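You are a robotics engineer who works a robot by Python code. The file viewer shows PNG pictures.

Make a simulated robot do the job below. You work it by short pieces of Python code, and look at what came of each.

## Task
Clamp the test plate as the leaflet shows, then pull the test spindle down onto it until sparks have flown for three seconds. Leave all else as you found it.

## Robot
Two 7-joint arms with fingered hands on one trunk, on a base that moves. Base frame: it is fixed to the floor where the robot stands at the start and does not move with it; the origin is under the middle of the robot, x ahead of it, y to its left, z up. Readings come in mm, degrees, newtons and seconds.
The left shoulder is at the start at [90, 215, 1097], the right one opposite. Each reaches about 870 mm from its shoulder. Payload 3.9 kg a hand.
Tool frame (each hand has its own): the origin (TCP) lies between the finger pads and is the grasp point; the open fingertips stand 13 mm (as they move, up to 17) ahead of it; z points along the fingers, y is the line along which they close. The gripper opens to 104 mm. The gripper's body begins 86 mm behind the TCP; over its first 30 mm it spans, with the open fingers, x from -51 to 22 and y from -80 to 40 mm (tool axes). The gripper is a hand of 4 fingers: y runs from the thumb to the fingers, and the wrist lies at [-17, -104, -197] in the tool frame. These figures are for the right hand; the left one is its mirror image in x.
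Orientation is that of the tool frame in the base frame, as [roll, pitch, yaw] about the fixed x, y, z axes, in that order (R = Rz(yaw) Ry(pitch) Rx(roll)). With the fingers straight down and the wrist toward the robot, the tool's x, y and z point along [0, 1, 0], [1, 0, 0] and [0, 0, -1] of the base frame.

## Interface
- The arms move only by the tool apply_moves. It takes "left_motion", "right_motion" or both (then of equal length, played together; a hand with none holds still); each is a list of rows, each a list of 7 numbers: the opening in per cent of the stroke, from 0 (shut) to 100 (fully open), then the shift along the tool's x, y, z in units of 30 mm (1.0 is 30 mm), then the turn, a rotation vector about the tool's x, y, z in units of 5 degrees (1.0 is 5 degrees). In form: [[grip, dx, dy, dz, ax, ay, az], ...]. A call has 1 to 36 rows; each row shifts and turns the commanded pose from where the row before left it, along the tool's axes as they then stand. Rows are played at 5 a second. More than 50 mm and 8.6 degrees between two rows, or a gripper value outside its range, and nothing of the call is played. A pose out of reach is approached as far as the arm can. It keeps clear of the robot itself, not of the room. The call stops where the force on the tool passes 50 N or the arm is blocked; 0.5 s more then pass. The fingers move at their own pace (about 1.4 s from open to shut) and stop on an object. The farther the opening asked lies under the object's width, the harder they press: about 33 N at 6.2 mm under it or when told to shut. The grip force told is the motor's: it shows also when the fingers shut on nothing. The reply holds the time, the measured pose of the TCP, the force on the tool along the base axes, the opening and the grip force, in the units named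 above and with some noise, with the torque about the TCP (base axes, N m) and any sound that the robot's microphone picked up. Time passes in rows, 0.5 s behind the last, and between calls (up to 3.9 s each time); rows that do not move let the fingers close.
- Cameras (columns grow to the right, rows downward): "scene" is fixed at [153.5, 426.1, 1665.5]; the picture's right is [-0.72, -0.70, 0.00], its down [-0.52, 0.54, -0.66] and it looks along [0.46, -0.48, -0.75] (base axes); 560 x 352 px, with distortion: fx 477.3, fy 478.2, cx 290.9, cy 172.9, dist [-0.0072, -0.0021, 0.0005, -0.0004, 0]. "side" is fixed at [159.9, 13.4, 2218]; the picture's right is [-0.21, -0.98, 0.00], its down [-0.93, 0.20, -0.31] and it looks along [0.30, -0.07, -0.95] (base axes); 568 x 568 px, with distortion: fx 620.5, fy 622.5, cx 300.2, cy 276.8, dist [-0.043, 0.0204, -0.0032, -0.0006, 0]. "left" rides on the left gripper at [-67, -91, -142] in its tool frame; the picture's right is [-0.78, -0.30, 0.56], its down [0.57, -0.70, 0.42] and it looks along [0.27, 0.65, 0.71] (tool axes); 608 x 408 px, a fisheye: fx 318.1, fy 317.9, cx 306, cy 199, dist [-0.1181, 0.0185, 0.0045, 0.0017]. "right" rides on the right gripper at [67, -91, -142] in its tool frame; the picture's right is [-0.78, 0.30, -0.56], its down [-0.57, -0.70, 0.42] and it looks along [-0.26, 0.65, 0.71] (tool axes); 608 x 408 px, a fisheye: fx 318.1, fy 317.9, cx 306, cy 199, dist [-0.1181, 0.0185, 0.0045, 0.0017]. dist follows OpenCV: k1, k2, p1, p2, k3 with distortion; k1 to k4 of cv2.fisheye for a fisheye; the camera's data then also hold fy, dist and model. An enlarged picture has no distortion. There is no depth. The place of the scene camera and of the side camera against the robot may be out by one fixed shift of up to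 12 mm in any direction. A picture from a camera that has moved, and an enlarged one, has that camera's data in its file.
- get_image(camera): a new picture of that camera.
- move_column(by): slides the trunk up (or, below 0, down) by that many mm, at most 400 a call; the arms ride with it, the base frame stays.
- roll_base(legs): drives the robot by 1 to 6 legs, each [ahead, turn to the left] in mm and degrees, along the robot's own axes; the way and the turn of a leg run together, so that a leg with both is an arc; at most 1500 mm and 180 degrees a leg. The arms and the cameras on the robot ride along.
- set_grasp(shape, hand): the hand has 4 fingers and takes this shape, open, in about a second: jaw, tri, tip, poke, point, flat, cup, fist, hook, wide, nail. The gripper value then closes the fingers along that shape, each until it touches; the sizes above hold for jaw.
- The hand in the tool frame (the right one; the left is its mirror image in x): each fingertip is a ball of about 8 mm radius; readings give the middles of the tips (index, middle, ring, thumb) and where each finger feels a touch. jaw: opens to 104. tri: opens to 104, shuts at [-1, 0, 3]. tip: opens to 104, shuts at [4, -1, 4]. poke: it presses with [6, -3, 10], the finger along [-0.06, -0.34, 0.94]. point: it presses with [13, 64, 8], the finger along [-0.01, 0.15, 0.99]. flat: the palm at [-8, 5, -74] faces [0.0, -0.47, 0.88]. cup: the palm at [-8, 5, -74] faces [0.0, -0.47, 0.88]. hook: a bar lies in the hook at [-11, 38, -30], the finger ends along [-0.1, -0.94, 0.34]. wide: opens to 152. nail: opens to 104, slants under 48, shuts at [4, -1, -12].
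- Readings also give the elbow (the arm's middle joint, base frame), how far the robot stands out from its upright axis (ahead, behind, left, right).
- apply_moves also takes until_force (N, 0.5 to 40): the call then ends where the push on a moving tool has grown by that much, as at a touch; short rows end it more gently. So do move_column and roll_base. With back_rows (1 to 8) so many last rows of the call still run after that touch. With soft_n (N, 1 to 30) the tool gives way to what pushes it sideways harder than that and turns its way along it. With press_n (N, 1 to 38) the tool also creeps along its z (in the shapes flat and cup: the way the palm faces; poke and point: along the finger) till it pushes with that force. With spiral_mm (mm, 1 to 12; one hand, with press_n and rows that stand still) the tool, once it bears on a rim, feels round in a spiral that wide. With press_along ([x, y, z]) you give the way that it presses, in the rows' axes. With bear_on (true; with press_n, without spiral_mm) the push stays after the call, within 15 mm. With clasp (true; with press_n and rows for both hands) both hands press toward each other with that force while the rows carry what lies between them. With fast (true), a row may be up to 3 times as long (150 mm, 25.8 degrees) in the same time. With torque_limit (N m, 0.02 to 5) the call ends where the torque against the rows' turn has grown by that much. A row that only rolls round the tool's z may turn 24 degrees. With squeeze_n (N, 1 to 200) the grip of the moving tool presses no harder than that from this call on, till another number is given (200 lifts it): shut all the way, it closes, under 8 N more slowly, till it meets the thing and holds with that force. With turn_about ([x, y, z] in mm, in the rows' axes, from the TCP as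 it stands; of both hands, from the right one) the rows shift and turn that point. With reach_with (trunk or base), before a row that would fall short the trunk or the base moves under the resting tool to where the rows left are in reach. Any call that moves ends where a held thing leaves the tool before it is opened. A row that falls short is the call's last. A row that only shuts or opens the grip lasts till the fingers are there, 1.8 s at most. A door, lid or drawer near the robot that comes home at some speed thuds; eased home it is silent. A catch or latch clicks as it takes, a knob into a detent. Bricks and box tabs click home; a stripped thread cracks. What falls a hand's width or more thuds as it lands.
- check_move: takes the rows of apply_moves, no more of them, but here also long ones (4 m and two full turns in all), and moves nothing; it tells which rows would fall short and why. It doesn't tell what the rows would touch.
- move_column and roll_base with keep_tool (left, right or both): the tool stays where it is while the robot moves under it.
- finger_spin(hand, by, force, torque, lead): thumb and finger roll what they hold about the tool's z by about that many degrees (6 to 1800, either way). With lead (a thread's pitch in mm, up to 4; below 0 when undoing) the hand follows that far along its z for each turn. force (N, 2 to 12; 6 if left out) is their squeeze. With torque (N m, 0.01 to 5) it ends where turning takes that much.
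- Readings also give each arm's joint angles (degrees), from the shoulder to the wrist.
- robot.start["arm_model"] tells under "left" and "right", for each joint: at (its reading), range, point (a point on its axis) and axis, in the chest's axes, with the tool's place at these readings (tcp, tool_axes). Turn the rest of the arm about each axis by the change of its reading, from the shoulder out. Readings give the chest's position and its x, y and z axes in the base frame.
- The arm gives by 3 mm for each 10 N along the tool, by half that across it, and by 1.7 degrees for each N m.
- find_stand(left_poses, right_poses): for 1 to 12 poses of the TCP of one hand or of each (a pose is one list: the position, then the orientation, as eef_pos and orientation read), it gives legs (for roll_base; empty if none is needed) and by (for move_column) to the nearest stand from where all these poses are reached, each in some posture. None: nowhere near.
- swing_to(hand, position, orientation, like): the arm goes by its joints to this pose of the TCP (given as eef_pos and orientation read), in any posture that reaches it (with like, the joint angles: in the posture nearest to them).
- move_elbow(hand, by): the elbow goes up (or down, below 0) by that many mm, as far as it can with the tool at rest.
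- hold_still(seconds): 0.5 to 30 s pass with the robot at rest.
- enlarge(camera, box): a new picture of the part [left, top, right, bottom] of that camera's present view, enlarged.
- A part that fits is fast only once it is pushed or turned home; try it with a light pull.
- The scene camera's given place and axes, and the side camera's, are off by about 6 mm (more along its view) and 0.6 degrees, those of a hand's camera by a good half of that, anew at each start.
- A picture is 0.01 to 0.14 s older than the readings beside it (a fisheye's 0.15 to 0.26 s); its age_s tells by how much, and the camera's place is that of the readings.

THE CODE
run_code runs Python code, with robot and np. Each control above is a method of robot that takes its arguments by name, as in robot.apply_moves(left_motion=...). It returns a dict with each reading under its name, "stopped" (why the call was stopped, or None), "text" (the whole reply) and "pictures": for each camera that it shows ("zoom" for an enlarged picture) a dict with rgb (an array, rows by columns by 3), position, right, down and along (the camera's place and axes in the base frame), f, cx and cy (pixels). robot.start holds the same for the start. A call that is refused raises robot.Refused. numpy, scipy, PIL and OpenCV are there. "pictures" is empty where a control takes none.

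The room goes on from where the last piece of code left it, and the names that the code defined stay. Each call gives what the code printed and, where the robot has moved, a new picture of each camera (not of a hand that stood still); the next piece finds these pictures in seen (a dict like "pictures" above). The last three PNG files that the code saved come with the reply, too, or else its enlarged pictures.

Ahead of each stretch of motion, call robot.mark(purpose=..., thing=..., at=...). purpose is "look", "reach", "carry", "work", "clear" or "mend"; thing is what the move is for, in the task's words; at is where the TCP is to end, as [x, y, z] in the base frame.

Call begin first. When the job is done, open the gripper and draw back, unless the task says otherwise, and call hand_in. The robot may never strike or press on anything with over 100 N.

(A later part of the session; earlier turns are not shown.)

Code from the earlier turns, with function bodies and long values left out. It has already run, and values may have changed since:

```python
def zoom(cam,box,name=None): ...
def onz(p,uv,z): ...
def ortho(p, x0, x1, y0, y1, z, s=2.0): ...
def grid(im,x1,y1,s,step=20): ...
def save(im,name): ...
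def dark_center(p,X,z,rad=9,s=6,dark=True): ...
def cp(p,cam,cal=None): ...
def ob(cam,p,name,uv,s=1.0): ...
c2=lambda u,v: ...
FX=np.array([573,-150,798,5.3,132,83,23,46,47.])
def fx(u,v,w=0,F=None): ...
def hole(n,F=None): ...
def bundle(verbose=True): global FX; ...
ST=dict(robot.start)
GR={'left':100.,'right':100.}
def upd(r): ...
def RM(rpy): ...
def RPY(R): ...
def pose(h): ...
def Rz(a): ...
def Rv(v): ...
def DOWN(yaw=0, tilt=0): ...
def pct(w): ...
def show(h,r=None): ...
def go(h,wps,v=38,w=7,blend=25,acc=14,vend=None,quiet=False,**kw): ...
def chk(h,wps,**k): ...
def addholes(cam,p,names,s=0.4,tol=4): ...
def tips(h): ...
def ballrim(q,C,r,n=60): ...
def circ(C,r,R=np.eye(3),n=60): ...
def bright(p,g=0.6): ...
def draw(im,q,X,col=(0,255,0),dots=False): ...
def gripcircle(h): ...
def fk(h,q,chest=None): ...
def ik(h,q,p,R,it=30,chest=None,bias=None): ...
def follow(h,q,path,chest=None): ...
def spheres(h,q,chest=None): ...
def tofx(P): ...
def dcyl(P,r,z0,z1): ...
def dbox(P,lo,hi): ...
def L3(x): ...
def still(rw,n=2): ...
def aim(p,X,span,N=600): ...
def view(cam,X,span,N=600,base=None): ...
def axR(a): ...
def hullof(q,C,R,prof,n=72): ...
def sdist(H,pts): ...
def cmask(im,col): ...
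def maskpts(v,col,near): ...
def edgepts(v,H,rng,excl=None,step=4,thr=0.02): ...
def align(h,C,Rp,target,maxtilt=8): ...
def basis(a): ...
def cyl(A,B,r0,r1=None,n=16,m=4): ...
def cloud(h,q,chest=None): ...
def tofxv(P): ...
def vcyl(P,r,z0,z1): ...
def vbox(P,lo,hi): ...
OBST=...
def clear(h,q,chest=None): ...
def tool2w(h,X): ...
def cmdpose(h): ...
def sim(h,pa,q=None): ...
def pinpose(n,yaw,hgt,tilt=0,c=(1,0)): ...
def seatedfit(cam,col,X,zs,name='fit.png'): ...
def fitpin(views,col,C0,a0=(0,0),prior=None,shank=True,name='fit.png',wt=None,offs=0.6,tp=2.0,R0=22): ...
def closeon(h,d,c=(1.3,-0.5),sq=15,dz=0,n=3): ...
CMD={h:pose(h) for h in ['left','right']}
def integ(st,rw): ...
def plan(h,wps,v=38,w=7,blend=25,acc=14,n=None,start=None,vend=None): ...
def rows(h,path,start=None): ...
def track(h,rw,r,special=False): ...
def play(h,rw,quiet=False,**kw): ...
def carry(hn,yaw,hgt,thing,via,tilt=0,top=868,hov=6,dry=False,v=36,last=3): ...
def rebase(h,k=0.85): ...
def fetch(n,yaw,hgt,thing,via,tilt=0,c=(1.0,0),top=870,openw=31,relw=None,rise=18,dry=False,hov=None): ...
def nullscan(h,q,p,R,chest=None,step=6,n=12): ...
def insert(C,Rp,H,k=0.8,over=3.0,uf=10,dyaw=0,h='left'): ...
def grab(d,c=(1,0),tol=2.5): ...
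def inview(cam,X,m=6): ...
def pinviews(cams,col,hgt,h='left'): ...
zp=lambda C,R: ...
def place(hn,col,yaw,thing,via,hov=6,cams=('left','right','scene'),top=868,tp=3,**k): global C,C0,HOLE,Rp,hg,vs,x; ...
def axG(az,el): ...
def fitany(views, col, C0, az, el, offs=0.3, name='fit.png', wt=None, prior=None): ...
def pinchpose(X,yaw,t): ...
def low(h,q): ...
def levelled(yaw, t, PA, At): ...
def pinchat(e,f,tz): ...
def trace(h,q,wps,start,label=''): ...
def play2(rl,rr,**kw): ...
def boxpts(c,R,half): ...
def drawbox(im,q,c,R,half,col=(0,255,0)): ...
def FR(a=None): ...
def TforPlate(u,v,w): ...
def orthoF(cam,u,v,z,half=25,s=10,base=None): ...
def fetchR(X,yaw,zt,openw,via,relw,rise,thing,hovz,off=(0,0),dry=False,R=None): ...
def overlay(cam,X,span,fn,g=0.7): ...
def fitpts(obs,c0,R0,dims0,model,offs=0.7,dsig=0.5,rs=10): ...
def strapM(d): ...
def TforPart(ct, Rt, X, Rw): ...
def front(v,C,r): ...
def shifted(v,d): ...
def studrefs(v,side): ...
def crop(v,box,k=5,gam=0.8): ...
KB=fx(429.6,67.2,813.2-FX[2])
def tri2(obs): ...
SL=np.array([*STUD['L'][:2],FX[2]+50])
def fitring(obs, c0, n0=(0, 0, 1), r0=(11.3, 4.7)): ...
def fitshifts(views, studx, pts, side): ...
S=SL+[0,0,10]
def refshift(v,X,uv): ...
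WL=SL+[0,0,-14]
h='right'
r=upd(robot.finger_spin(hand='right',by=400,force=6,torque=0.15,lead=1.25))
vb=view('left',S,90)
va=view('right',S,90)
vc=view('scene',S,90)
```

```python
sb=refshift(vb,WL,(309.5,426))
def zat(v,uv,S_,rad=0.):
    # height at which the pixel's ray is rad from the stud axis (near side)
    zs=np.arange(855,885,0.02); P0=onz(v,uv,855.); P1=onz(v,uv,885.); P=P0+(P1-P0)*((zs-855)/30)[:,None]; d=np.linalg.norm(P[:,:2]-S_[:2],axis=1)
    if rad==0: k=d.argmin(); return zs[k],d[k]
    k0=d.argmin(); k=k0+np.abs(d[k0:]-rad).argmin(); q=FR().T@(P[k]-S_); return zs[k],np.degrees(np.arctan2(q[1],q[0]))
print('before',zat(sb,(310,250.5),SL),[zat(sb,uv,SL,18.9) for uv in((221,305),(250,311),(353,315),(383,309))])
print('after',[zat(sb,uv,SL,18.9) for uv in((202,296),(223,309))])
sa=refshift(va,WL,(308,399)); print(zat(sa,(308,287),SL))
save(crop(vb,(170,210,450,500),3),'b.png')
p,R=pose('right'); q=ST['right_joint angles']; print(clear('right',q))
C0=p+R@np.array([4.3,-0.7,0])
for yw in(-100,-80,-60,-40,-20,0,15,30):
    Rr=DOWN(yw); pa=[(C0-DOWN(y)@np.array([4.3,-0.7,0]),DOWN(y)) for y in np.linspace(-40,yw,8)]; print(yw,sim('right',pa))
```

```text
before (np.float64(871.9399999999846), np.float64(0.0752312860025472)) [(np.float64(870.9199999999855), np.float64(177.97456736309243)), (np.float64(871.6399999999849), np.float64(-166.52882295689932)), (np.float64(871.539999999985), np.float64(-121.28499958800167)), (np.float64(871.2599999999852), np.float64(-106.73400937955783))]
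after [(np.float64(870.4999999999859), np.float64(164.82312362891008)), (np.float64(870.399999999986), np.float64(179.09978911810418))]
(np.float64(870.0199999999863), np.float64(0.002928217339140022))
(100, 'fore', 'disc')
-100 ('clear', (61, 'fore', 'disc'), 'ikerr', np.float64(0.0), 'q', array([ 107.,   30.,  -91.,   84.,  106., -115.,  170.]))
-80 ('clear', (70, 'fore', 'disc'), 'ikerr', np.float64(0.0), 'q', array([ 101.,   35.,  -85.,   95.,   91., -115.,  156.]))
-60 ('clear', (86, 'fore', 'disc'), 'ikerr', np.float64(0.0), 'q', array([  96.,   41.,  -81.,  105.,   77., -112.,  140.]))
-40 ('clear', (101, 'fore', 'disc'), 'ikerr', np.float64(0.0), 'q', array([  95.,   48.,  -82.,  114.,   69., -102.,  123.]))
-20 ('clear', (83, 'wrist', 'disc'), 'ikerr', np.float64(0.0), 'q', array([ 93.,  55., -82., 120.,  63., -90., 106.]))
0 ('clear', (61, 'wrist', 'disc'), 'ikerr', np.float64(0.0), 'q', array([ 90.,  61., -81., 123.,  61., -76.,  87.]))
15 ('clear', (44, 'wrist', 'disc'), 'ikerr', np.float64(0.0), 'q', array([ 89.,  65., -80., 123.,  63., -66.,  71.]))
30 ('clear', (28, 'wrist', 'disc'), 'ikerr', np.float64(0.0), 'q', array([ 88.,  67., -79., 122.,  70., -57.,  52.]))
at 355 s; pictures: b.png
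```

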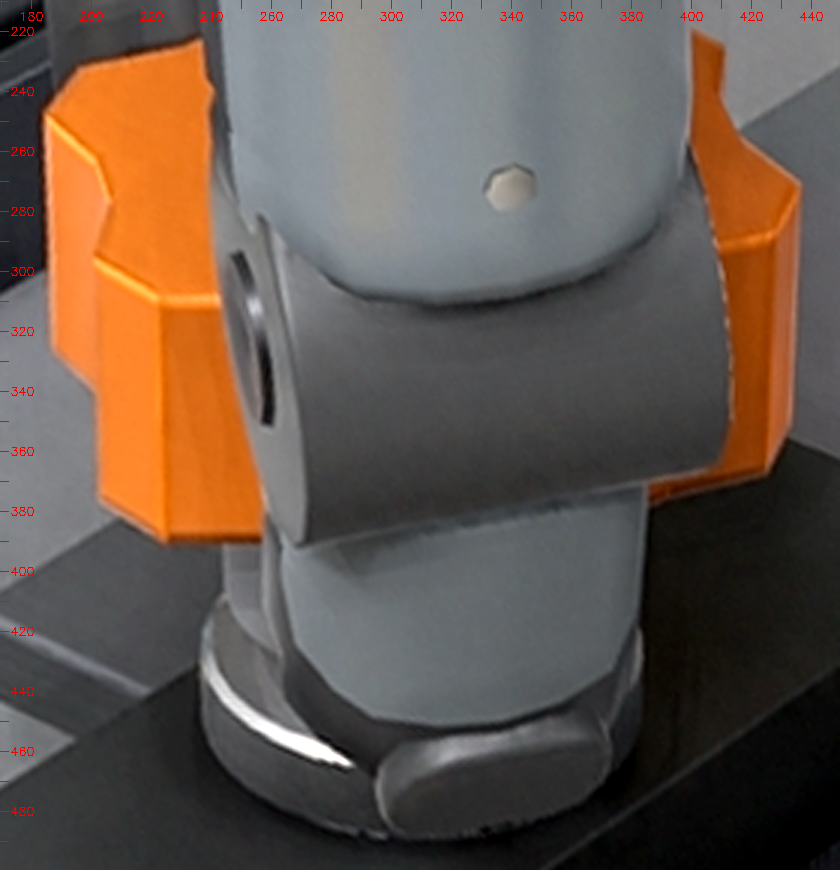

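```python
h='right'
t0=ST['t']
r=upd(robot.finger_spin(hand='right',by=30,force=6,lead=1.25)); CMD[h]=pose(h)
print(r['t']-t0); show(h,r); print(r['text'][-200:]); print(ST['right_joint angles'])
vb=view('left',S,90); save(bright(vb,0.8),'b.png')
```

```text
6.5
right t 361.9 pos [562.3 -45.9 867.5] rpy [-179.3    0.3   20.1] F [ 0.3  0.  -0.3] w 38.4 gf 0.0 | stop None
    left_mean force: [-0.07, 0.05, -0.13]
    right_mean force: [0.77, -0.06, -0.2]
    right_fingertips: [[8.5, 26.7, 5.2], [-11.1, -4.2, -45.7], [-30.3, -7.6, -53.3], [0.5, -29.4, 2.8]]
    fingers rolled: 30.0
    strokes: 1
2.5, -0.7, 0.1]
stands out: [608.0, 235.0, 562.0, 337.0]
chest position: [0.2, 0.0, 998.1]
chest axes: [[1.0, 0.0, -0.0002], [0.0, 1.0, -0.0001], [0.0002, 0.0001, 1.0]]
fingers rolled: 30.0
strokes: 1
[96.6, 38.1, -80.3, 99.9, 82.6, -115.2, 147.1]
at 362 s; pictures: scene, right, side, b.png
```

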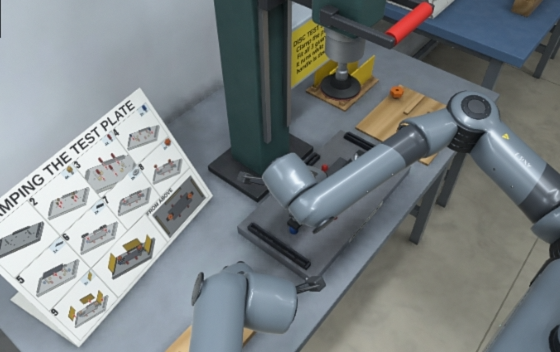

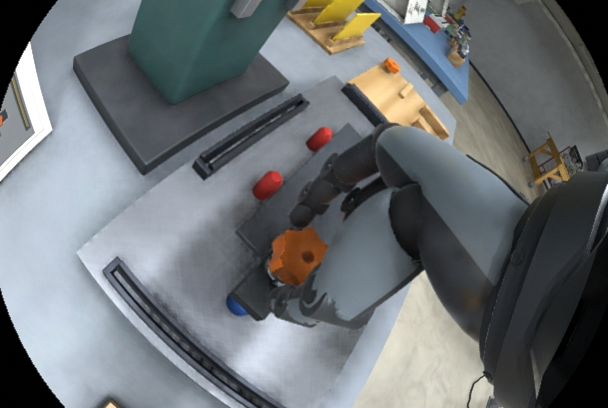

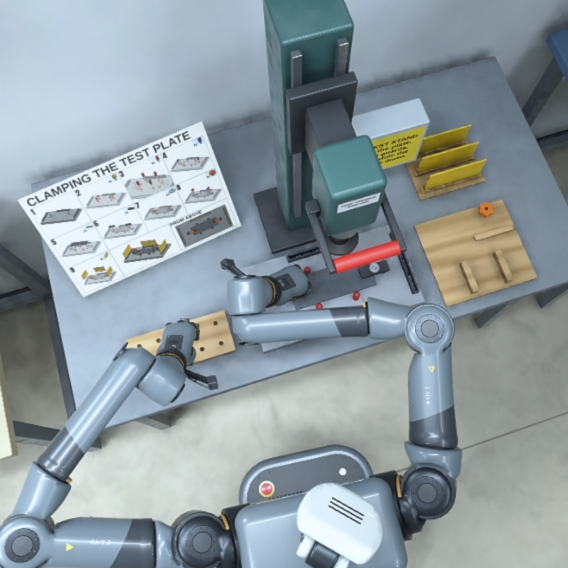

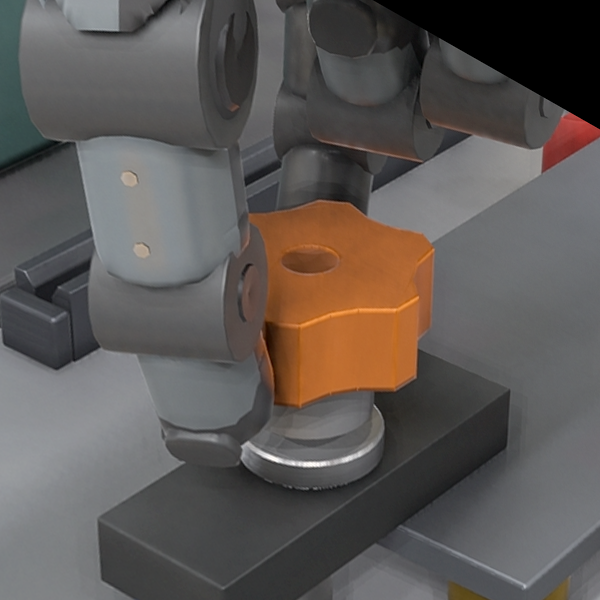

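```python
p,R=pose('right')
va=view('right',S,90); save(bright(va,0.8),'a.png')
print(SL, zat(refshift(vb,WL,(309.5,426)),(310,259),SL))
AXL=np.array([560.4,-46.7,866.]); print('expected in tool',R.T@(AXL-p))
for n in(1,2):
    rw=[[40,0,0,0,0,0,-4.5]]*n
    try: print(robot.check_move(right_motion=rw,turn_about=[4.3,-0.7,0])['text'][:300])
    except Exception as e: print(e)
```

```text
[560.13 -46.1  854.6 ] (np.float64(870.4999999999859), np.float64(0.07456970685335515))
expected in tool [-2.05  0.12  1.51]
every row is in reach
right fingertips at the last pose, as now bent (base frame): [[588.0, -61.0, 863.0], [553.0, -52.0, 914.0], [537.0, -63.0, 922.0], [543.0, -26.0, 865.0]]
every row is in reach
right fingertips at the last pose, as now bent (base frame): [[593.0, -51.0, 863.0], [557.0, -57.0, 914.0], [546.0, -73.0, 922.0], [538.0, -36.0, 865.0]]
at 362 s; pictures: scene, side, a.png
```

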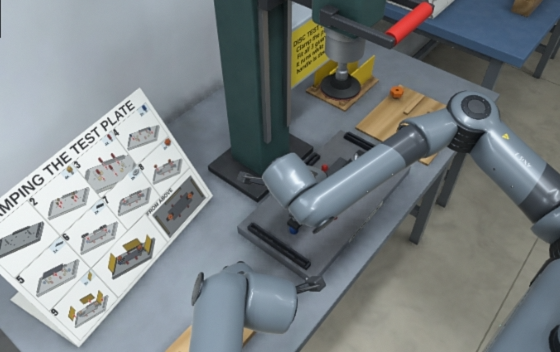

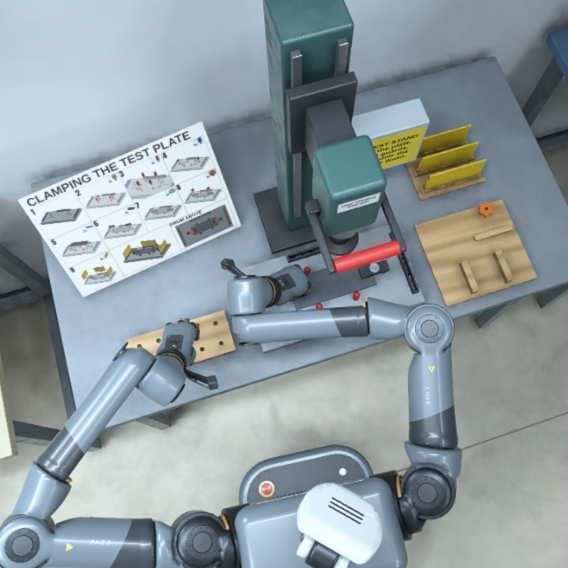

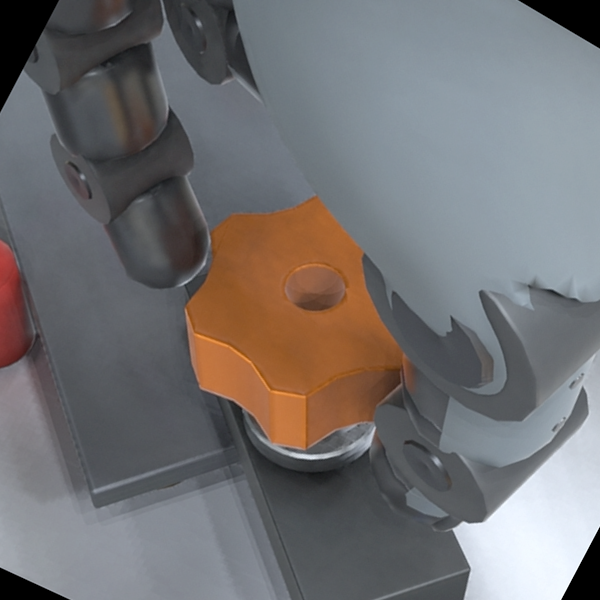

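```python
h='right'
p,R=pose(h); k=R.T@(onz(va,(315,287),870.5)-p)+[-1,2.5,-1]; print('knob in true tool',k)
PC=np.array([4.3,-0.7,0])
kk=np.array([(k[0]-2.05)/2,(k[1]+0.12)/2,0]); AX=p+R@kk; print(AX)
g=pct(44)
CMD[h]=(p,R); R2=DOWN(-70); T=AX-R2@PC; T[2]=865.0
robot.mark(purpose='work',thing='star knob',at=L3(T))
r=play(h,rows(h,[(T,R2,g)]),quiet=True)
def roll(deg,gr,prof=(12,20,24,22,12)):
    pr=np.array(prof,float); pr*=deg/pr.sum(); return [[gr,0,0,0,0,0,a/5] for a in pr]
def playroll(h,rw,**kw):
    r=upd(robot.apply_moves(**{h+'_motion':rw},turn_about=list(PC),**kw)); GR[h]=rw[-1][0]; CMD[h]=pose(h); show(h,r)
    p,R=pose(h); print('    pinch centre',p+R@PC,'torque',r[h+'_wrist_torque'],'q',r[h+'_joint angles'],'elbow',r[h+'_elbow'],clear(h,r[h+'_joint angles'])); 
    if 'sound' in r['text'] or 'heard' in r['text']: print(r['text'][-400:])
    return r
r=playroll(h,roll(-88,g))
va=view('right',S,90); save(bright(va,0.8),'a.png')
```

```text
knob in true tool [-3.64 -1.15 -3.94]
[559.45 -46.4  867.52]
right t 364.0 pos [561.5 -50.4 865.8] rpy [179.7   0.  108.2] F [-0.5  0.1  0.2] w 40.9 gf 0.0 | stop None
    right_fingertips: [[8.5, 27.8, 4.6], [-11.1, -4.2, -45.7], [-30.3, -7.6, -53.3], [0.5, -30.6, 3.6]]
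    right joints allow a turn about the tool's z of: [150.0, -210.0]
    pinch centre [559.49 -46.53 865.8 ] torque [0.03, -0.01, -0.02] q [96.0, 67.7, -88.3, 124.7, 65.5, -58.8, 70.0] elbow [296.5, -404.5, 1098.9] (44, 'wrist', 'disc')
at 364 s; pictures: scene, right, side, a.png
```

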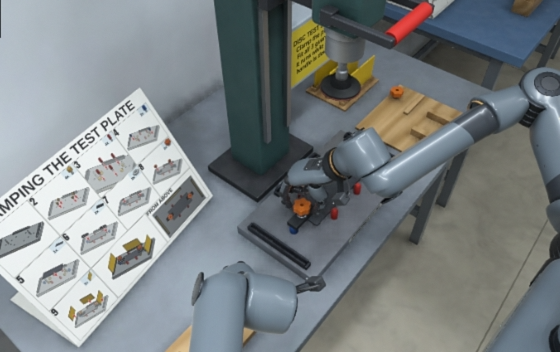

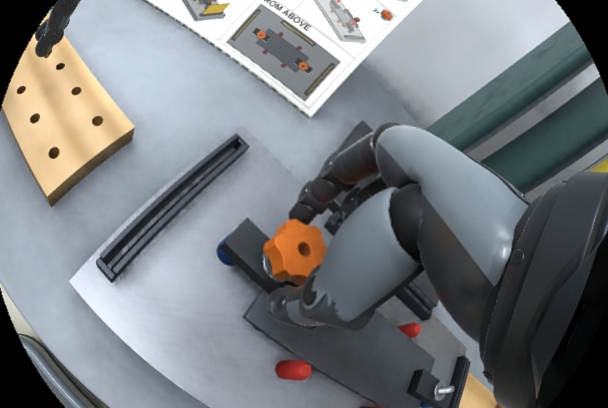

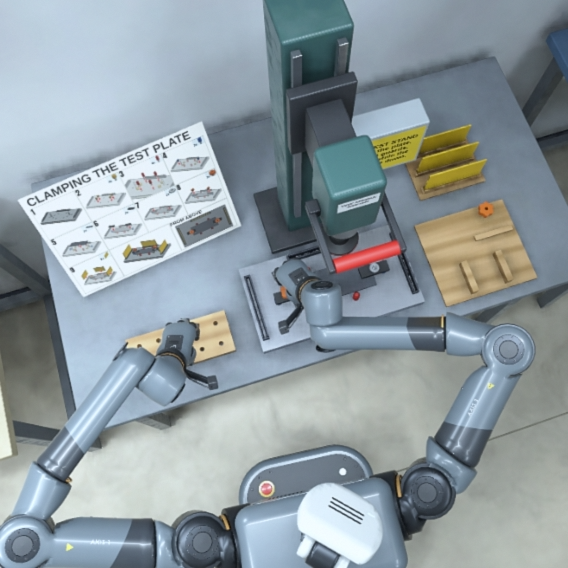

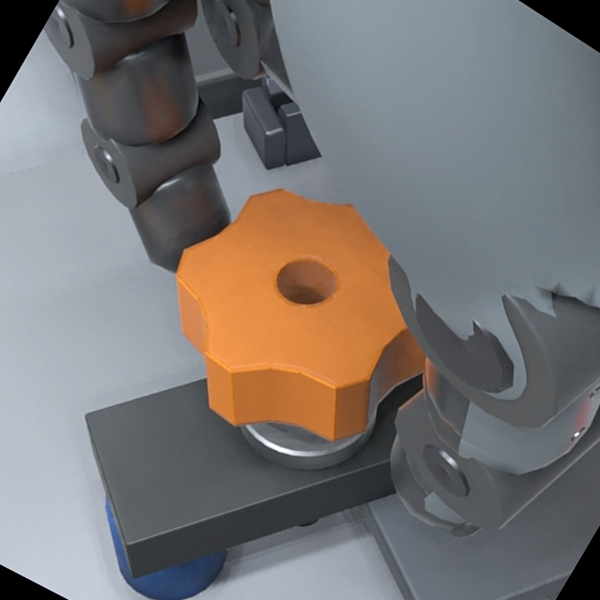

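```python
h='right'
p,R=pose(h); k=R.T@(onz(va,(306.5,282),870.5)-p)+[-1,2.5,-1]; print('knob in true tool',k)
z0=zat(refshift(view('left',S,90),WL,(309.5,426)),(310,259),SL)
r=playroll(h,[[0,0,0,0,0,0,0]]+roll(88,0),squeeze_n=8,torque_limit=0.3)
print(r['right_wrist_force'],r['stopped'])
vb=view('left',S,90); va=view('right',S,90); save(np.hstack([bright(va,0.8),bright(vb,0.8)]),'b.png')
```

```text
knob in true tool [ 3.42  0.95 -5.71]
right t 366.3 pos [557.9 -49.4 864.9] rpy [179.7  -0.4  19.6] F [ 4.7  1.7 -0.7] w 29.8 gf 7.6 | stop None
    right_fingertips: [[9.1, 22.7, 4.7], [-10.5, -2.3, -57.0], [-29.8, -3.5, -64.7], [0.2, -26.1, 3.5]]
    right_touch: [[7.1, 17.9, 5.1], -, -, [0.0, -20.2, 3.1]]
    right joints allow a turn about the tool's z of: [60.0, -300.0]
    pinch centre [561.72 -47.3  864.93] torque [-0.05, -0.03, 0.03] q [110.3, 39.3, -95.2, 102.0, 93.0, -103.9, 149.5] elbow [352.7, -263.3, 1137.9] (83, 'fore', 'disc')
[4.7, 1.7, -0.7] None
at 366 s; pictures: scene, right, side, b.png
```

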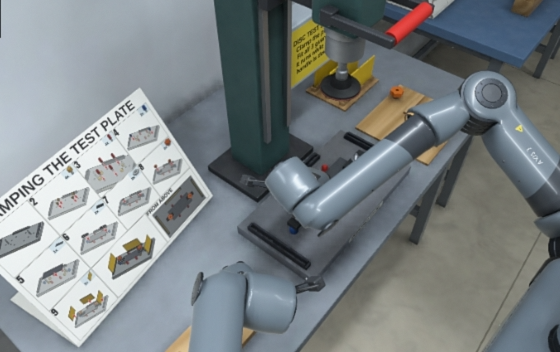

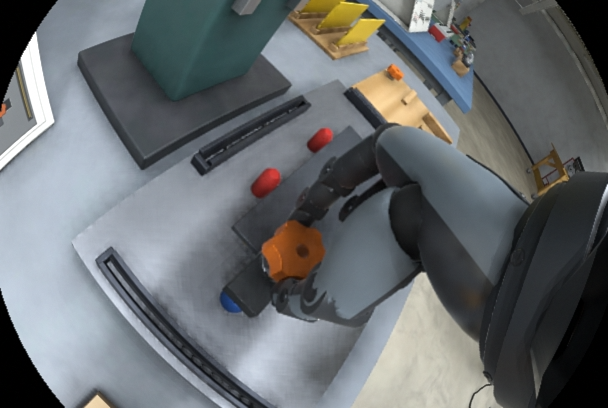

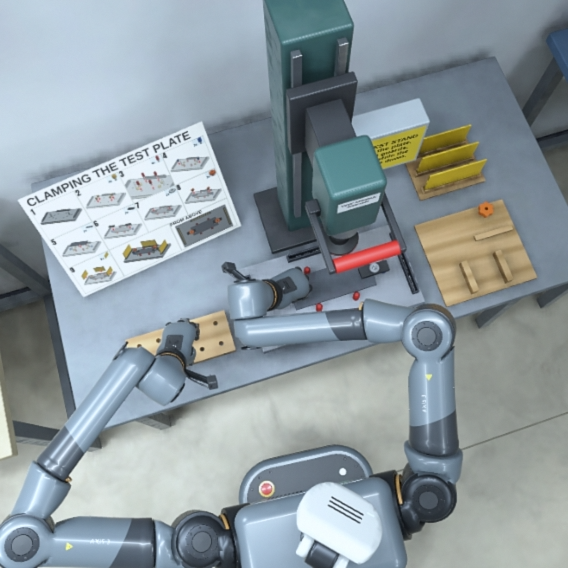

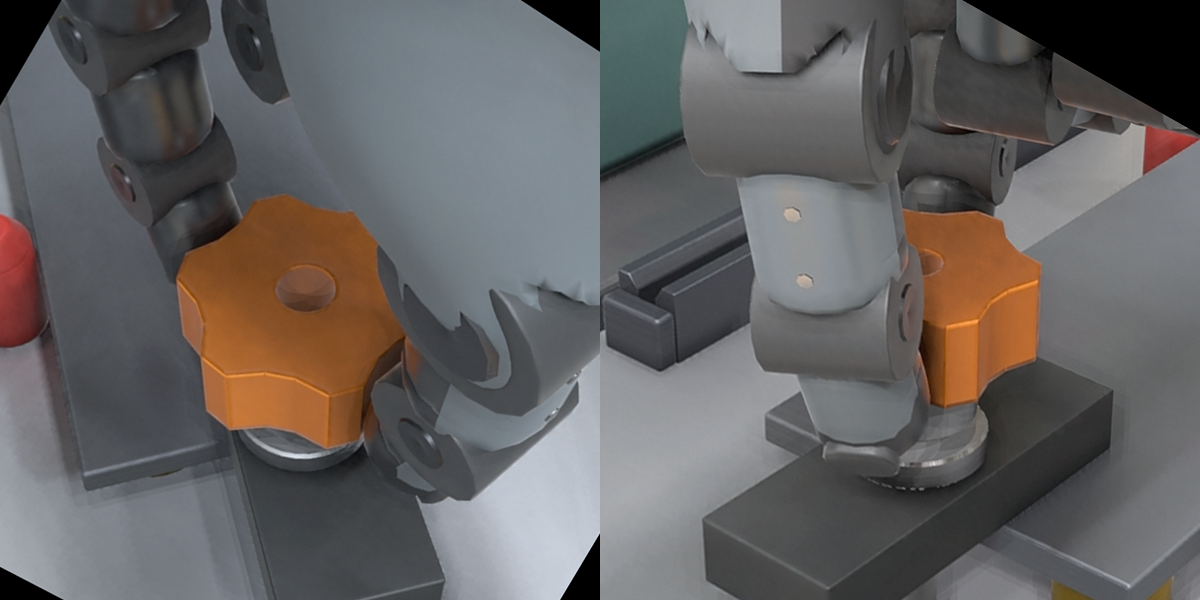

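```python
h='right'
g=pct(44); R=pose(h)[1]
d=R.T@np.array([2.3,-0.3,0])/30
r=playroll(h,[[g,0,0,0,0,0,0],[g,d[0],d[1],0,0,0,0]]+roll(-88,g)+[[0,0,0,0,0,0,0]]+roll(88,0),torque_limit=0.3)
def cyc(n,deg=88): 
    return ([[g,0,0,0,0,0,0]]+roll(-deg,g)+[[0,0,0,0,0,0,0]]+roll(deg,0))*n
if r['stopped'] is None and clear(h,r['right_joint angles'])[0]>40:
    r=playroll(h,cyc(2),torque_limit=0.3)
vb=view('left',S,90); va=view('right',S,90); save(np.hstack([bright(va,0.8),bright(vb,0.8)]),'b.png')
```

```text
right t 371.8 pos [556.1 -50.2 864.3] rpy [179.8  -0.3  20. ] F [-0.6 -0.1  0.5] w 33.4 gf 7.9 | stop None
    right_fingertips: [[8.6, 22.2, 4.0], [-10.5, -2.3, -57.0], [-30.2, -4.7, -64.1], [-1.0, -25.7, 2.1]]
    right_touch: [[9.5, 17.0, 3.7], -, -, [-1.5, -19.9, 1.6]]
    right joints allow a turn about the tool's z of: [60.0, -300.0]
    pinch centre [559.9  -48.07 864.32] torque [-0.03, -0.02, 0.03] q [113.2, 39.1, -98.3, 102.0, 95.1, -101.2, 148.9] elbow [347.2, -258.6, 1151.3] (86, 'fore', 'disc')
right t 380.5 pos [556.1 -49.7 864. ] rpy [179.8  -0.1  20.2] F [-0.8 -2.2  0.2] w 31.6 gf 8.1 | stop None
    right_fingertips: [[8.6, 22.2, 4.0], [-10.7, -2.9, -55.7], [-30.4, -6.5, -62.9], [-0.2, -25.1, 2.6]]
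    right_touch: [[6.6, 16.9, 3.1], -, -, [0.7, -18.4, 2.7]]
    right joints allow a turn about the tool's z of: [60.0, -300.0]
    pinch centre [559.89 -47.56 864.01] torque [-0.04, -0.02, -0.01] q [112.4, 39.1, -97.6, 101.9, 94.5, -101.8, 148.5] elbow [348.5, -261.9, 1143.8] (85, 'fore', 'disc')
at 380 s; pictures: scene, side, b.png
```

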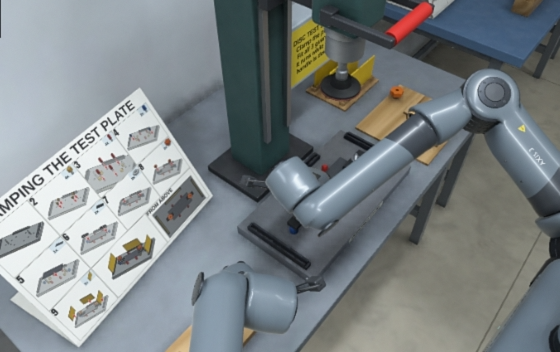

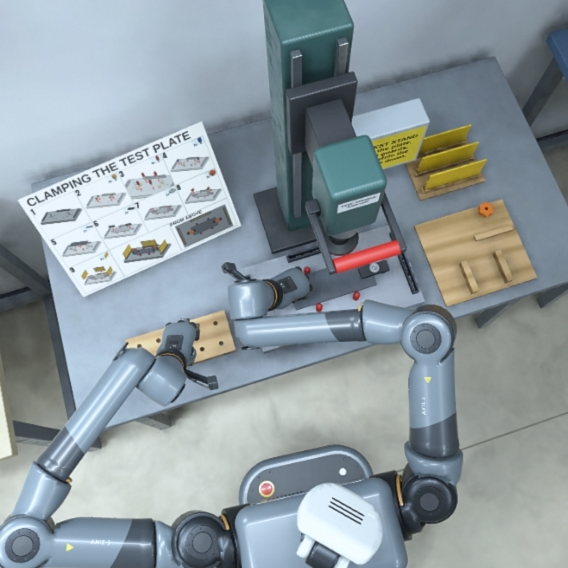

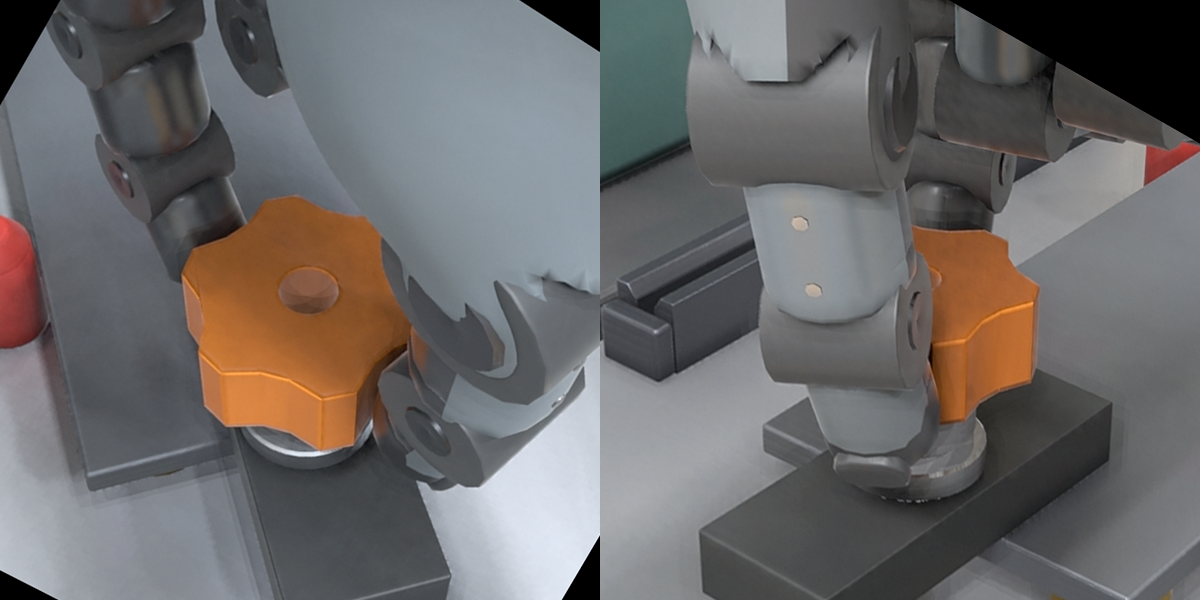

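```python
for i in range(4):
    r=playroll(h,cyc(3),torque_limit=0.3)
    if r['stopped'] or clear(h,r['right_joint angles'])[0]<35 or np.linalg.norm(r['right_wrist_force'])>8: break
vb=view('left',S,90); va=view('right',S,90); save(np.hstack([bright(va,0.8),bright(vb,0.8)]),'b.png')
```

```text
right t 393.7 pos [557.2 -49.  866.5] rpy [179.8   0.   20. ] F [ 0.8 -1.2 -0.4] w 30.3 gf 8.0 | stop None
    right_fingertips: [[8.6, 21.2, 3.8], [-11.0, -4.1, -57.5], [-29.8, -4.5, -63.7], [-0.7, -25.3, 2.9]]
    right_touch: [[8.4, 15.4, 3.9], -, -, [-0.2, -20.1, 2.5]]
    right joints allow a turn about the tool's z of: [60.0, -300.0]
    pinch centre [561.   -46.87 866.5 ] torque [-0.07, 0.02, 0.05] q [113.4, 38.8, -98.8, 101.8, 95.3, -101.0, 148.6] elbow [345.4, -256.8, 1150.3] (86, 'fore', 'disc')
right t 406.8 pos [557.  -49.  866.1] rpy [179.7  -0.5  19.8] F [ 0.5 -0.5  1.2] w 31.7 gf 7.7 | stop None
    right_fingertips: [[9.1, 22.0, 4.1], [-11.0, -4.1, -57.5], [-29.6, -6.3, -63.9], [-0.7, -25.3, 2.9]]
    right_touch: [[7.7, 16.9, 4.3], -, -, [0.8, -19.9, 3.2]]
    right joints allow a turn about the tool's z of: [60.0, -300.0]
    pinch centre [560.81 -46.88 866.13] torque [0.01, 0.0, 0.0] q [112.7, 39.0, -98.0, 101.9, 94.8, -101.5, 149.1] elbow [349.3, -260.3, 1148.9] (85, 'fore', 'disc')
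right t 419.7 pos [559.1 -48.8 864.5] rpy [179.9  -0.3  20. ] F [3.8 0.5 0.1] w 31.0 gf 8.0 | stop None
    right_fingertips: [[9.1, 22.0, 4.1], [-11.1, -3.1, -56.2], [-30.6, -5.8, -62.8], [-1.4, -25.1, 2.4]]
    right_touch: [[7.8, 17.0, 4.2], -, -, [-1.5, -18.8, 2.8]]
    right joints allow a turn about the tool's z of: [60.0, -300.0]
    pinch centre [562.9  -46.67 864.52] torque [-0.01, 0.02, 0.18] q [113.7, 38.9, -98.9, 101.8, 95.4, -100.7, 148.6] elbow [345.9, -257.5, 1149.8] (86, 'fore', 'disc')
right t 432.7 pos [558.7 -48.8 864.6] rpy [179.8   0.1  20.3] F [ 0.1 -2.2  1.1] w 31.3 gf 7.9 | stop None
    right_fingertips: [[9.1, 22.0, 4.1], [-11.0, -2.0, -56.7], [-30.0, -5.2, -62.5], [-1.8, -25.3, 3.4]]
    right_touch: [[7.4, 16.8, 4.3], -, -, [-1.2, -19.3, 3.3]]
    right joints allow a turn about the tool's z of: [60.0, -300.0]
    pinch centre [562.49 -46.65 864.59] torque [-0.01, -0.02, 0.14] q [113.1, 38.9, -98.3, 101.7, 95.2, -101.4, 148.3] elbow [345.5, -262.8, 1149.8] (85, 'fore', 'disc')
at 433 s; pictures: scene, side, b.png
```

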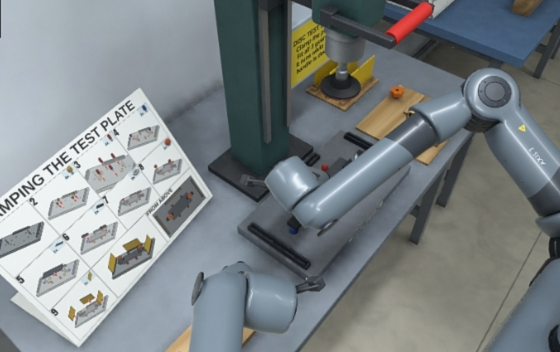

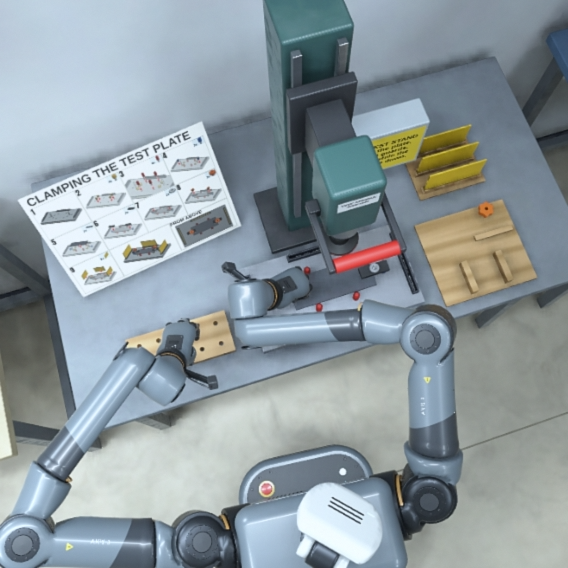

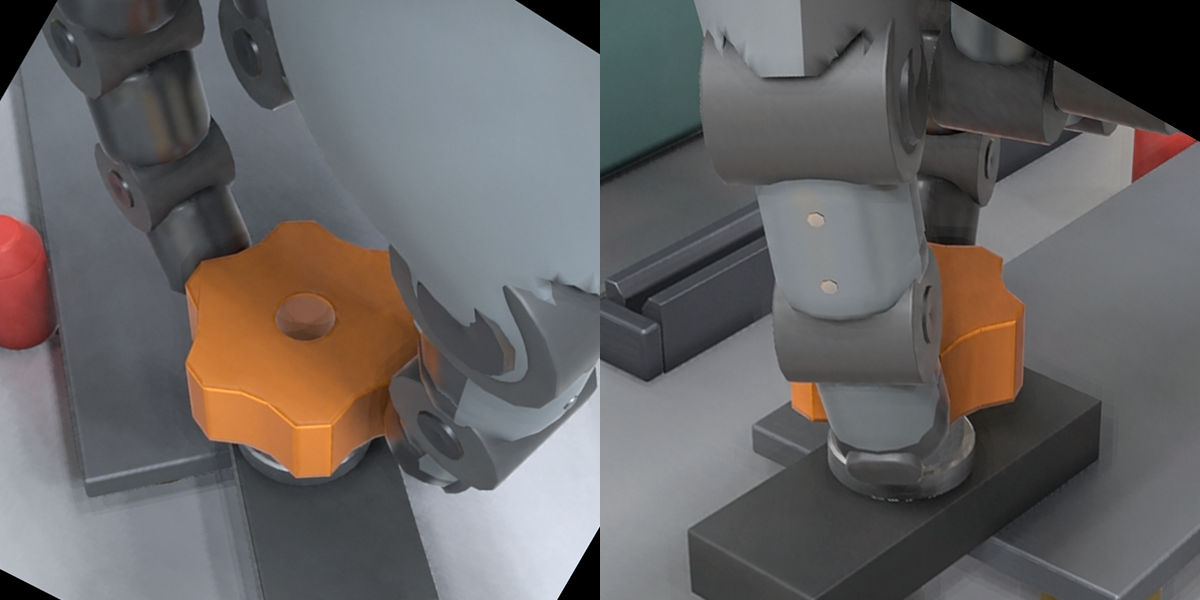

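```python
h='right'
R=pose(h)[1]; d=R.T@np.array([-0.8,0,-2.0])/30
r=playroll(h,[[g,0,0,0,0,0,0],[g,d[0],d[1],d[2],0,0,0]]+roll(-55,g,(12,22,14))+[[0,0,0,0,0,0,0]],squeeze_n=33)
va=view('right',S,90); a0=bright(va,0.8)
r=playroll(h,[[0,0,0,0,0,0,1.0]]*9,torque_limit=0.6)
va=view('right',S,90); save(np.hstack([a0,bright(va,0.8)]),'b.png')
```

```text
Traceback (most recent call last):
  File "code182", line 3, in <module>
    r=playroll(h,[[g,0,0,0,0,0,0],[g,d[0],d[1],d[2],0,0,0]]+roll(-55,g,(12,22,14))+[[0,0,0,0,0,0,0]],squeeze_n=33)
  File "code178", line 12, in playroll
    r=upd(robot.apply_moves(**{h+'_motion':rw},turn_about=list(PC),**kw)); GR[h]=rw[-1][0]; CMD[h]=pose(h); show(h,r)
          ~~~~~~~~~~~~~~~~~^^^^^^^^^^^^^^^^^^^^^^^^^^^^^^^^^^^^^^^^^^^^^
Refused: row 4 steps farther than a row can; nothing moved
at 433 s; pictures: scene, side
```

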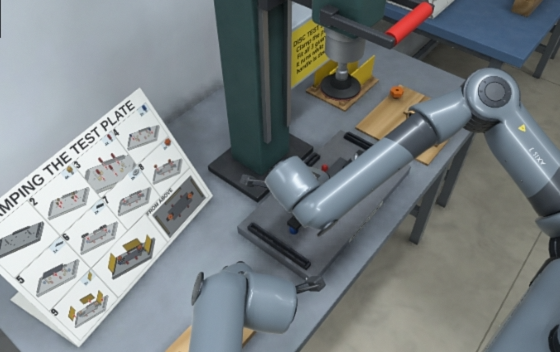

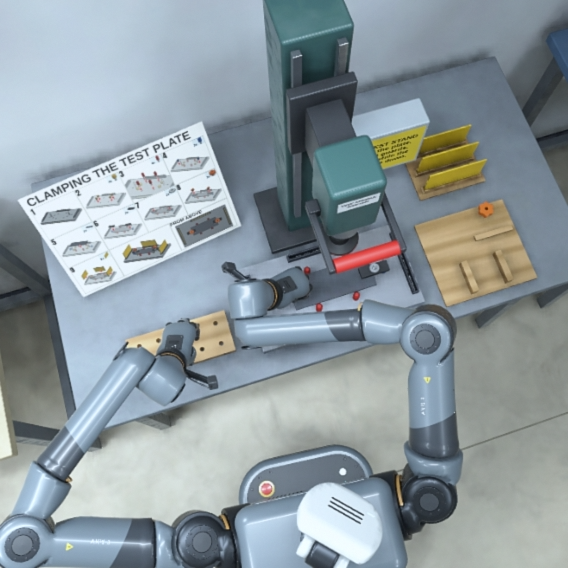

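```python
r=playroll(h,[[g,0,0,0,0,0,0],[g,d[0],d[1],d[2],0,0,0]]+roll(-66,g,(12,21,21,12))+[[0,0,0,0,0,0,0]],squeeze_n=33)
va=view('right',S,90); a0=bright(va,0.8)
r=playroll(h,[[0,0,0,0,0,0,1.0]]*11,torque_limit=0.6)
va=view('right',S,90); save(np.hstack([a0,bright(va,0.8)]),'b.png')
```

```text
right t 436.4 pos [561.  -50.  863.1] rpy [179.6   0.2  85.6] F [-1.4  1.8 -0.2] w 26.8 gf 33.0 | stop None
    right_fingertips: [[9.3, 21.0, 3.3], [-11.4, -3.2, -50.5], [-29.9, -6.9, -59.4], [-1.5, -23.8, 2.9]]
    right_touch: [[8.0, 17.2, 3.9], -, -, [-0.8, -19.7, 3.1]]
    right joints allow a turn about the tool's z of: [120.0, -230.0]
    pinch centre [560.63 -45.66 863.08] torque [0.0, 0.01, -0.21] q [110.1, 61.4, -101.9, 124.2, 66.3, -67.0, 97.6] elbow [306.8, -364.5, 1147.6] (67, 'wrist', 'disc')
right t 440.2 pos [559.6 -49.7 862.3] rpy [179.6   0.   46.5] F [ 1.7 -0.2  0.6] w 24.5 gf 33.0 | stop stopped in row 9 (right hand): the torque grew by the amount asked; the commanded pose is now the measured one
    right_fingertips: [[9.3, 21.0, 3.3], [-11.2, -1.6, -57.1], [-30.5, -5.4, -63.8], [-1.9, -23.8, 3.5]]
    right_touch: [[7.2, 16.6, 4.3], -, -, [-1.1, -19.2, 3.8]]
    right joints allow a turn about the tool's z of: [80.0, -270.0]
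    stopped in row 9 (right hand): the torque grew by the amount asked; the commanded pose is now the measured one
    pinch centre [562.05 -46.1  862.3 ] torque [0.05, 0.01, 0.56] q [111.8, 47.6, -99.2, 114.1, 80.6, -90.5, 130.1] elbow [336.0, -304.6, 1151.7] (101, 'fore', 'disc')
at 440 s; pictures: scene, right, side, b.png
```

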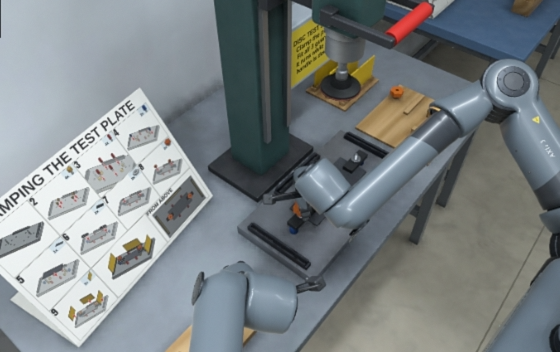

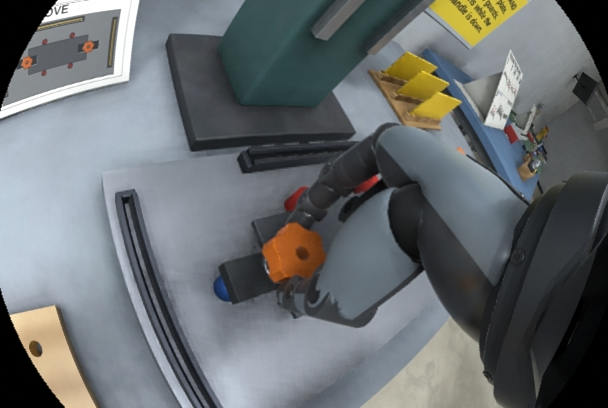

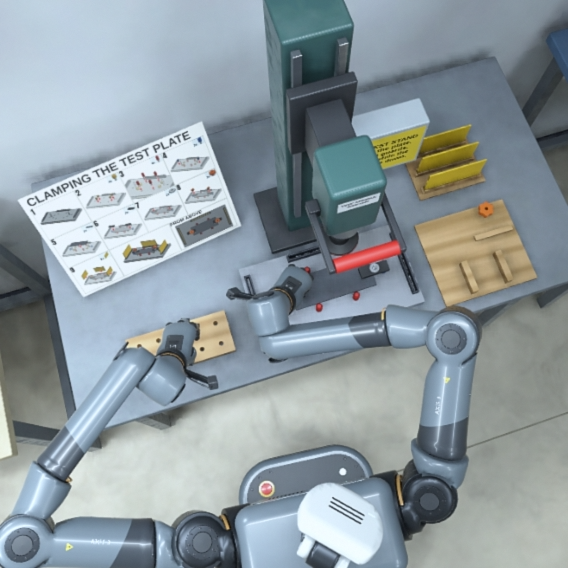

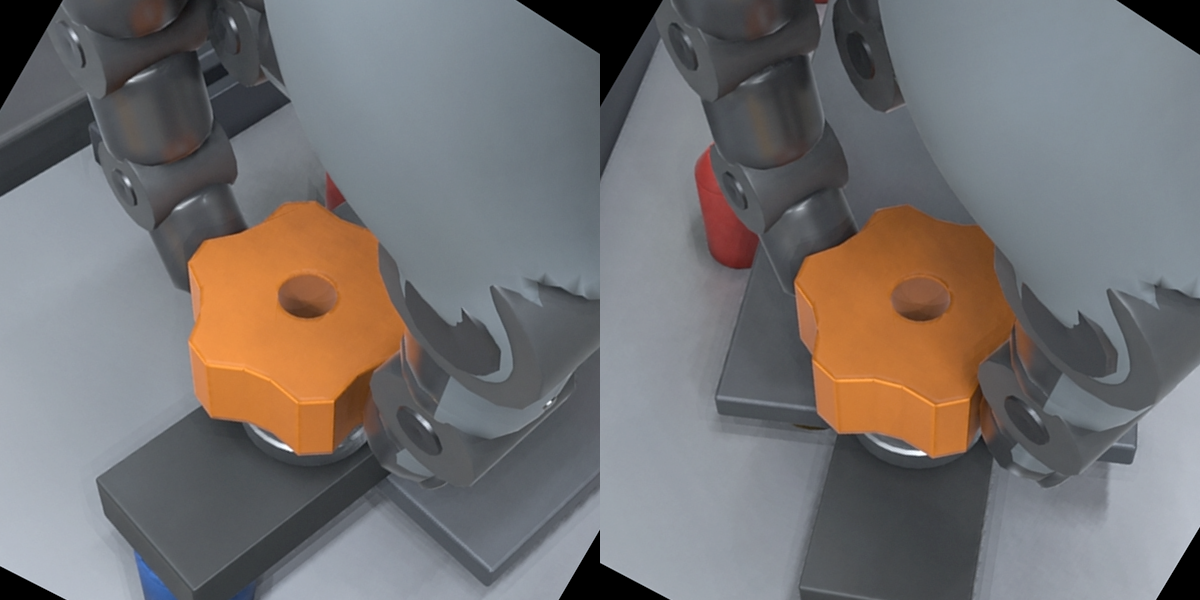

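```python
r=playroll(h,[[0,0,0,0,0,0,0.6]]*7,torque_limit=0.15)
va=view('right',S,90); save(bright(va,0.8),'b.png')
```

```text
right t 441.5 pos [557.5 -50.4 862.6] rpy [179.6  -0.2  39.2] F [-1.4 -1.6  0.7] w 24.1 gf 32.7 | stop stopped in row 4 (right hand): the torque grew by the amount asked; the commanded pose is now the measured one
    right_fingertips: [[9.3, 21.0, 3.3], [-11.2, -1.6, -57.1], [-30.5, -5.4, -63.8], [-1.5, -24.4, 3.4]]
    right_touch: [[7.2, 16.5, 3.8], -, -, [1.5, -18.7, 3.5]]
    right joints allow a turn about the tool's z of: [80.0, -280.0]
    stopped in row 4 (right hand): the torque grew by the amount asked; the commanded pose is now the measured one
    pinch centre [560.39 -47.14 862.61] torque [-0.02, -0.02, 0.63] q [111.6, 45.1, -98.3, 111.0, 84.1, -94.3, 135.5] elbow [341.4, -291.4, 1147.7] (97, 'fore', 'disc')
at 441 s; pictures: scene, right, side, b.png
```

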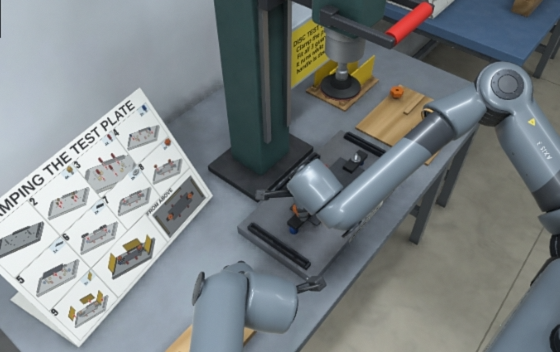

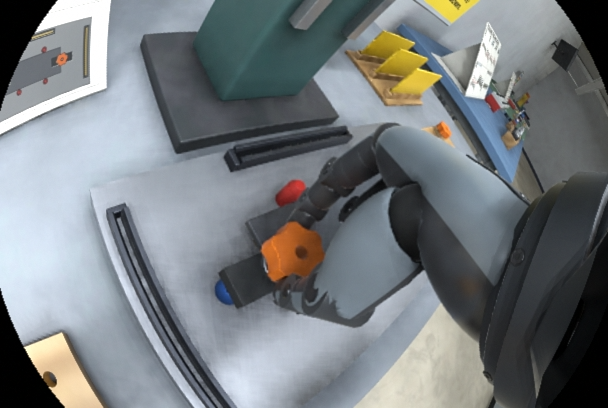

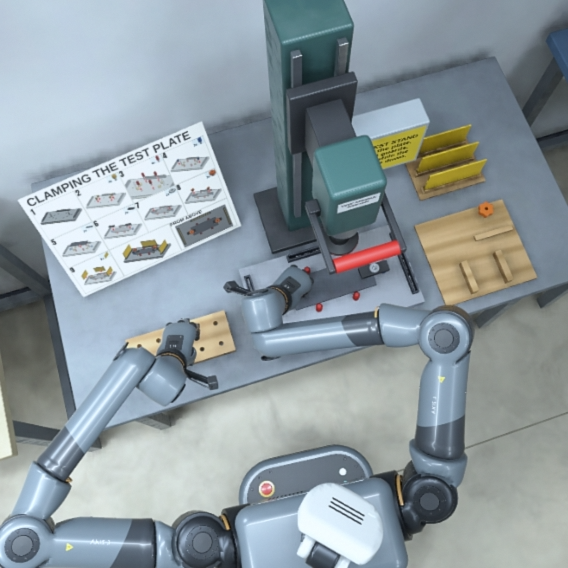

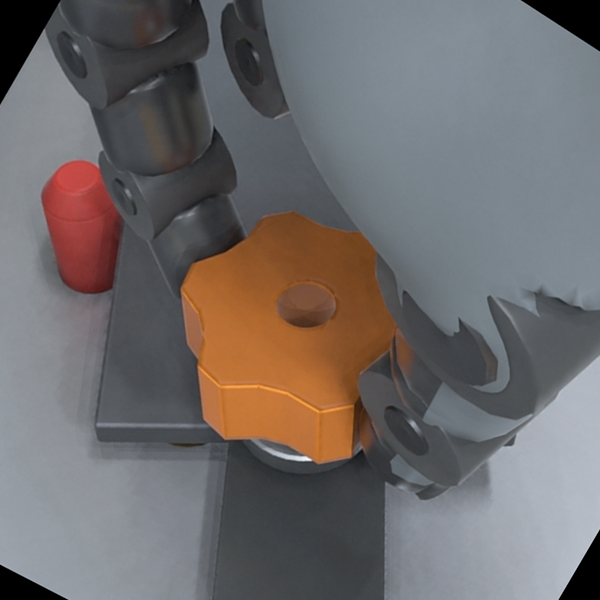

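```python
h='right'
CMD[h]=pose(h); p0,R0=CMD[h]; g=pct(48); GR[h]=g
R2=DOWN(0)
T=np.array([KB[0],KB[1],836.])-R2@np.array([3.5,-4.5,0])
wps=[(p0+[0,0,26],R0,g),(fx(-60,-28,890-FX[2]),DOWN(-38),g),(fx(90,-30,888-FX[2]),DOWN(-14),g),(fx(330,40,872-FX[2]),R2,g),(T+[0,0,20],R2,g),(T,R2,g)]
pa=plan(h,wps,v=36,acc=8,blend=[6,25,30,30,16],vend=4); print(len(pa),sim(h,pa))
for (q,e),w_ in zip(follow(h,ST['right_joint angles'],pa),pa): print(tofx(w_[0]),clear(h,q),fk(h,q)[0][3].round())
print(robot.check_move(right_motion=rows(h,pa))['text'][:200]); GR[h]=0
print(list(OBST))
```

```text
21 ('clear', (43, 'wrist', 'disc'), 'ikerr', np.float64(0.0), 'q', array([ 87.,  77., -99.,  53., 121., -46., -14.]))
[-101.46   -3.02  871.24] (98, 'fore', 'disc') [ 339. -293. 1152.]
[-100.78   -3.43  886.63] (100, 'fore', 'disc') [ 335. -294. 1158.]
[-86.78 -11.86 889.1 ] (91, 'hand', 'disc') [ 325. -317. 1161.]
[-65.83 -23.25 889.7 ] (78, 'wrist', 'disc') [ 309. -348. 1161.]
[-34.96 -28.33 889.67] (61, 'wrist', 'disc') [ 286. -383. 1157.]
[  0.58 -28.81 889.19] (48, 'wrist', 'disc') [ 259. -415. 1149.]
[ 36.13 -29.28 888.72] (43, 'wrist', 'disc') [ 230. -442. 1140.]
[ 71.63 -29.42 888.19] (51, 'wrist', 'disc') [ 199. -462. 1131.]
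[106.44 -24.79 886.83] (72, 'cam', 'disc') [ 178. -473. 1124.]
[140.56 -15.25 884.63] (77, 'cam', 'disc') [ 167. -479. 1119.]
[174.62  -5.32 882.36] (91, 'cam', 'disc') [ 161. -481. 1116.]
[208.68   4.61 880.09] (112, 'cam', 'disc') [ 159. -483. 1114.]
[242.74  14.55 877.82] (138, 'cam', 'disc') [ 161. -483. 1113.]
[276.8   24.48 875.55] (168, 'cam', 'disc') [ 167. -481. 1112.]
[310.85  34.42 873.21] (198, 'fore', 'disc') [ 178. -478. 1111.]
[344.72  44.48 869.58] (224, 'fore', 'disc') [ 193. -474. 1109.]
[378.39  54.66 864.52] (256, 'fore', 'disc') [ 212. -467. 1103.]
[407.98  63.63 859.95] (285, 'fore', 'disc') [ 234. -458. 1094.]
[427.87  69.65 854.43] (286, 'fore', 'handle') [ 252. -450. 1083.]
[433.28  71.29 843.65] (289, 'fore', 'handle') [ 258. -447. 1077.]
[433.5   71.36 836.  ] (291, 'fore', 'handle') [ 259. -447. 1074.]
every row is in reach
right fingertips at the last pose, as now bent (base frame): [[692.0, -569.0, 831.0], [668.0, -589.0, 892.0], [665.0, -607.0, 899.0], [646.0, -578.0, 832.0]]
['disc', 'shaft', 'quill', 'head', 'handle']
at 441 s; pictures: scene, side
```

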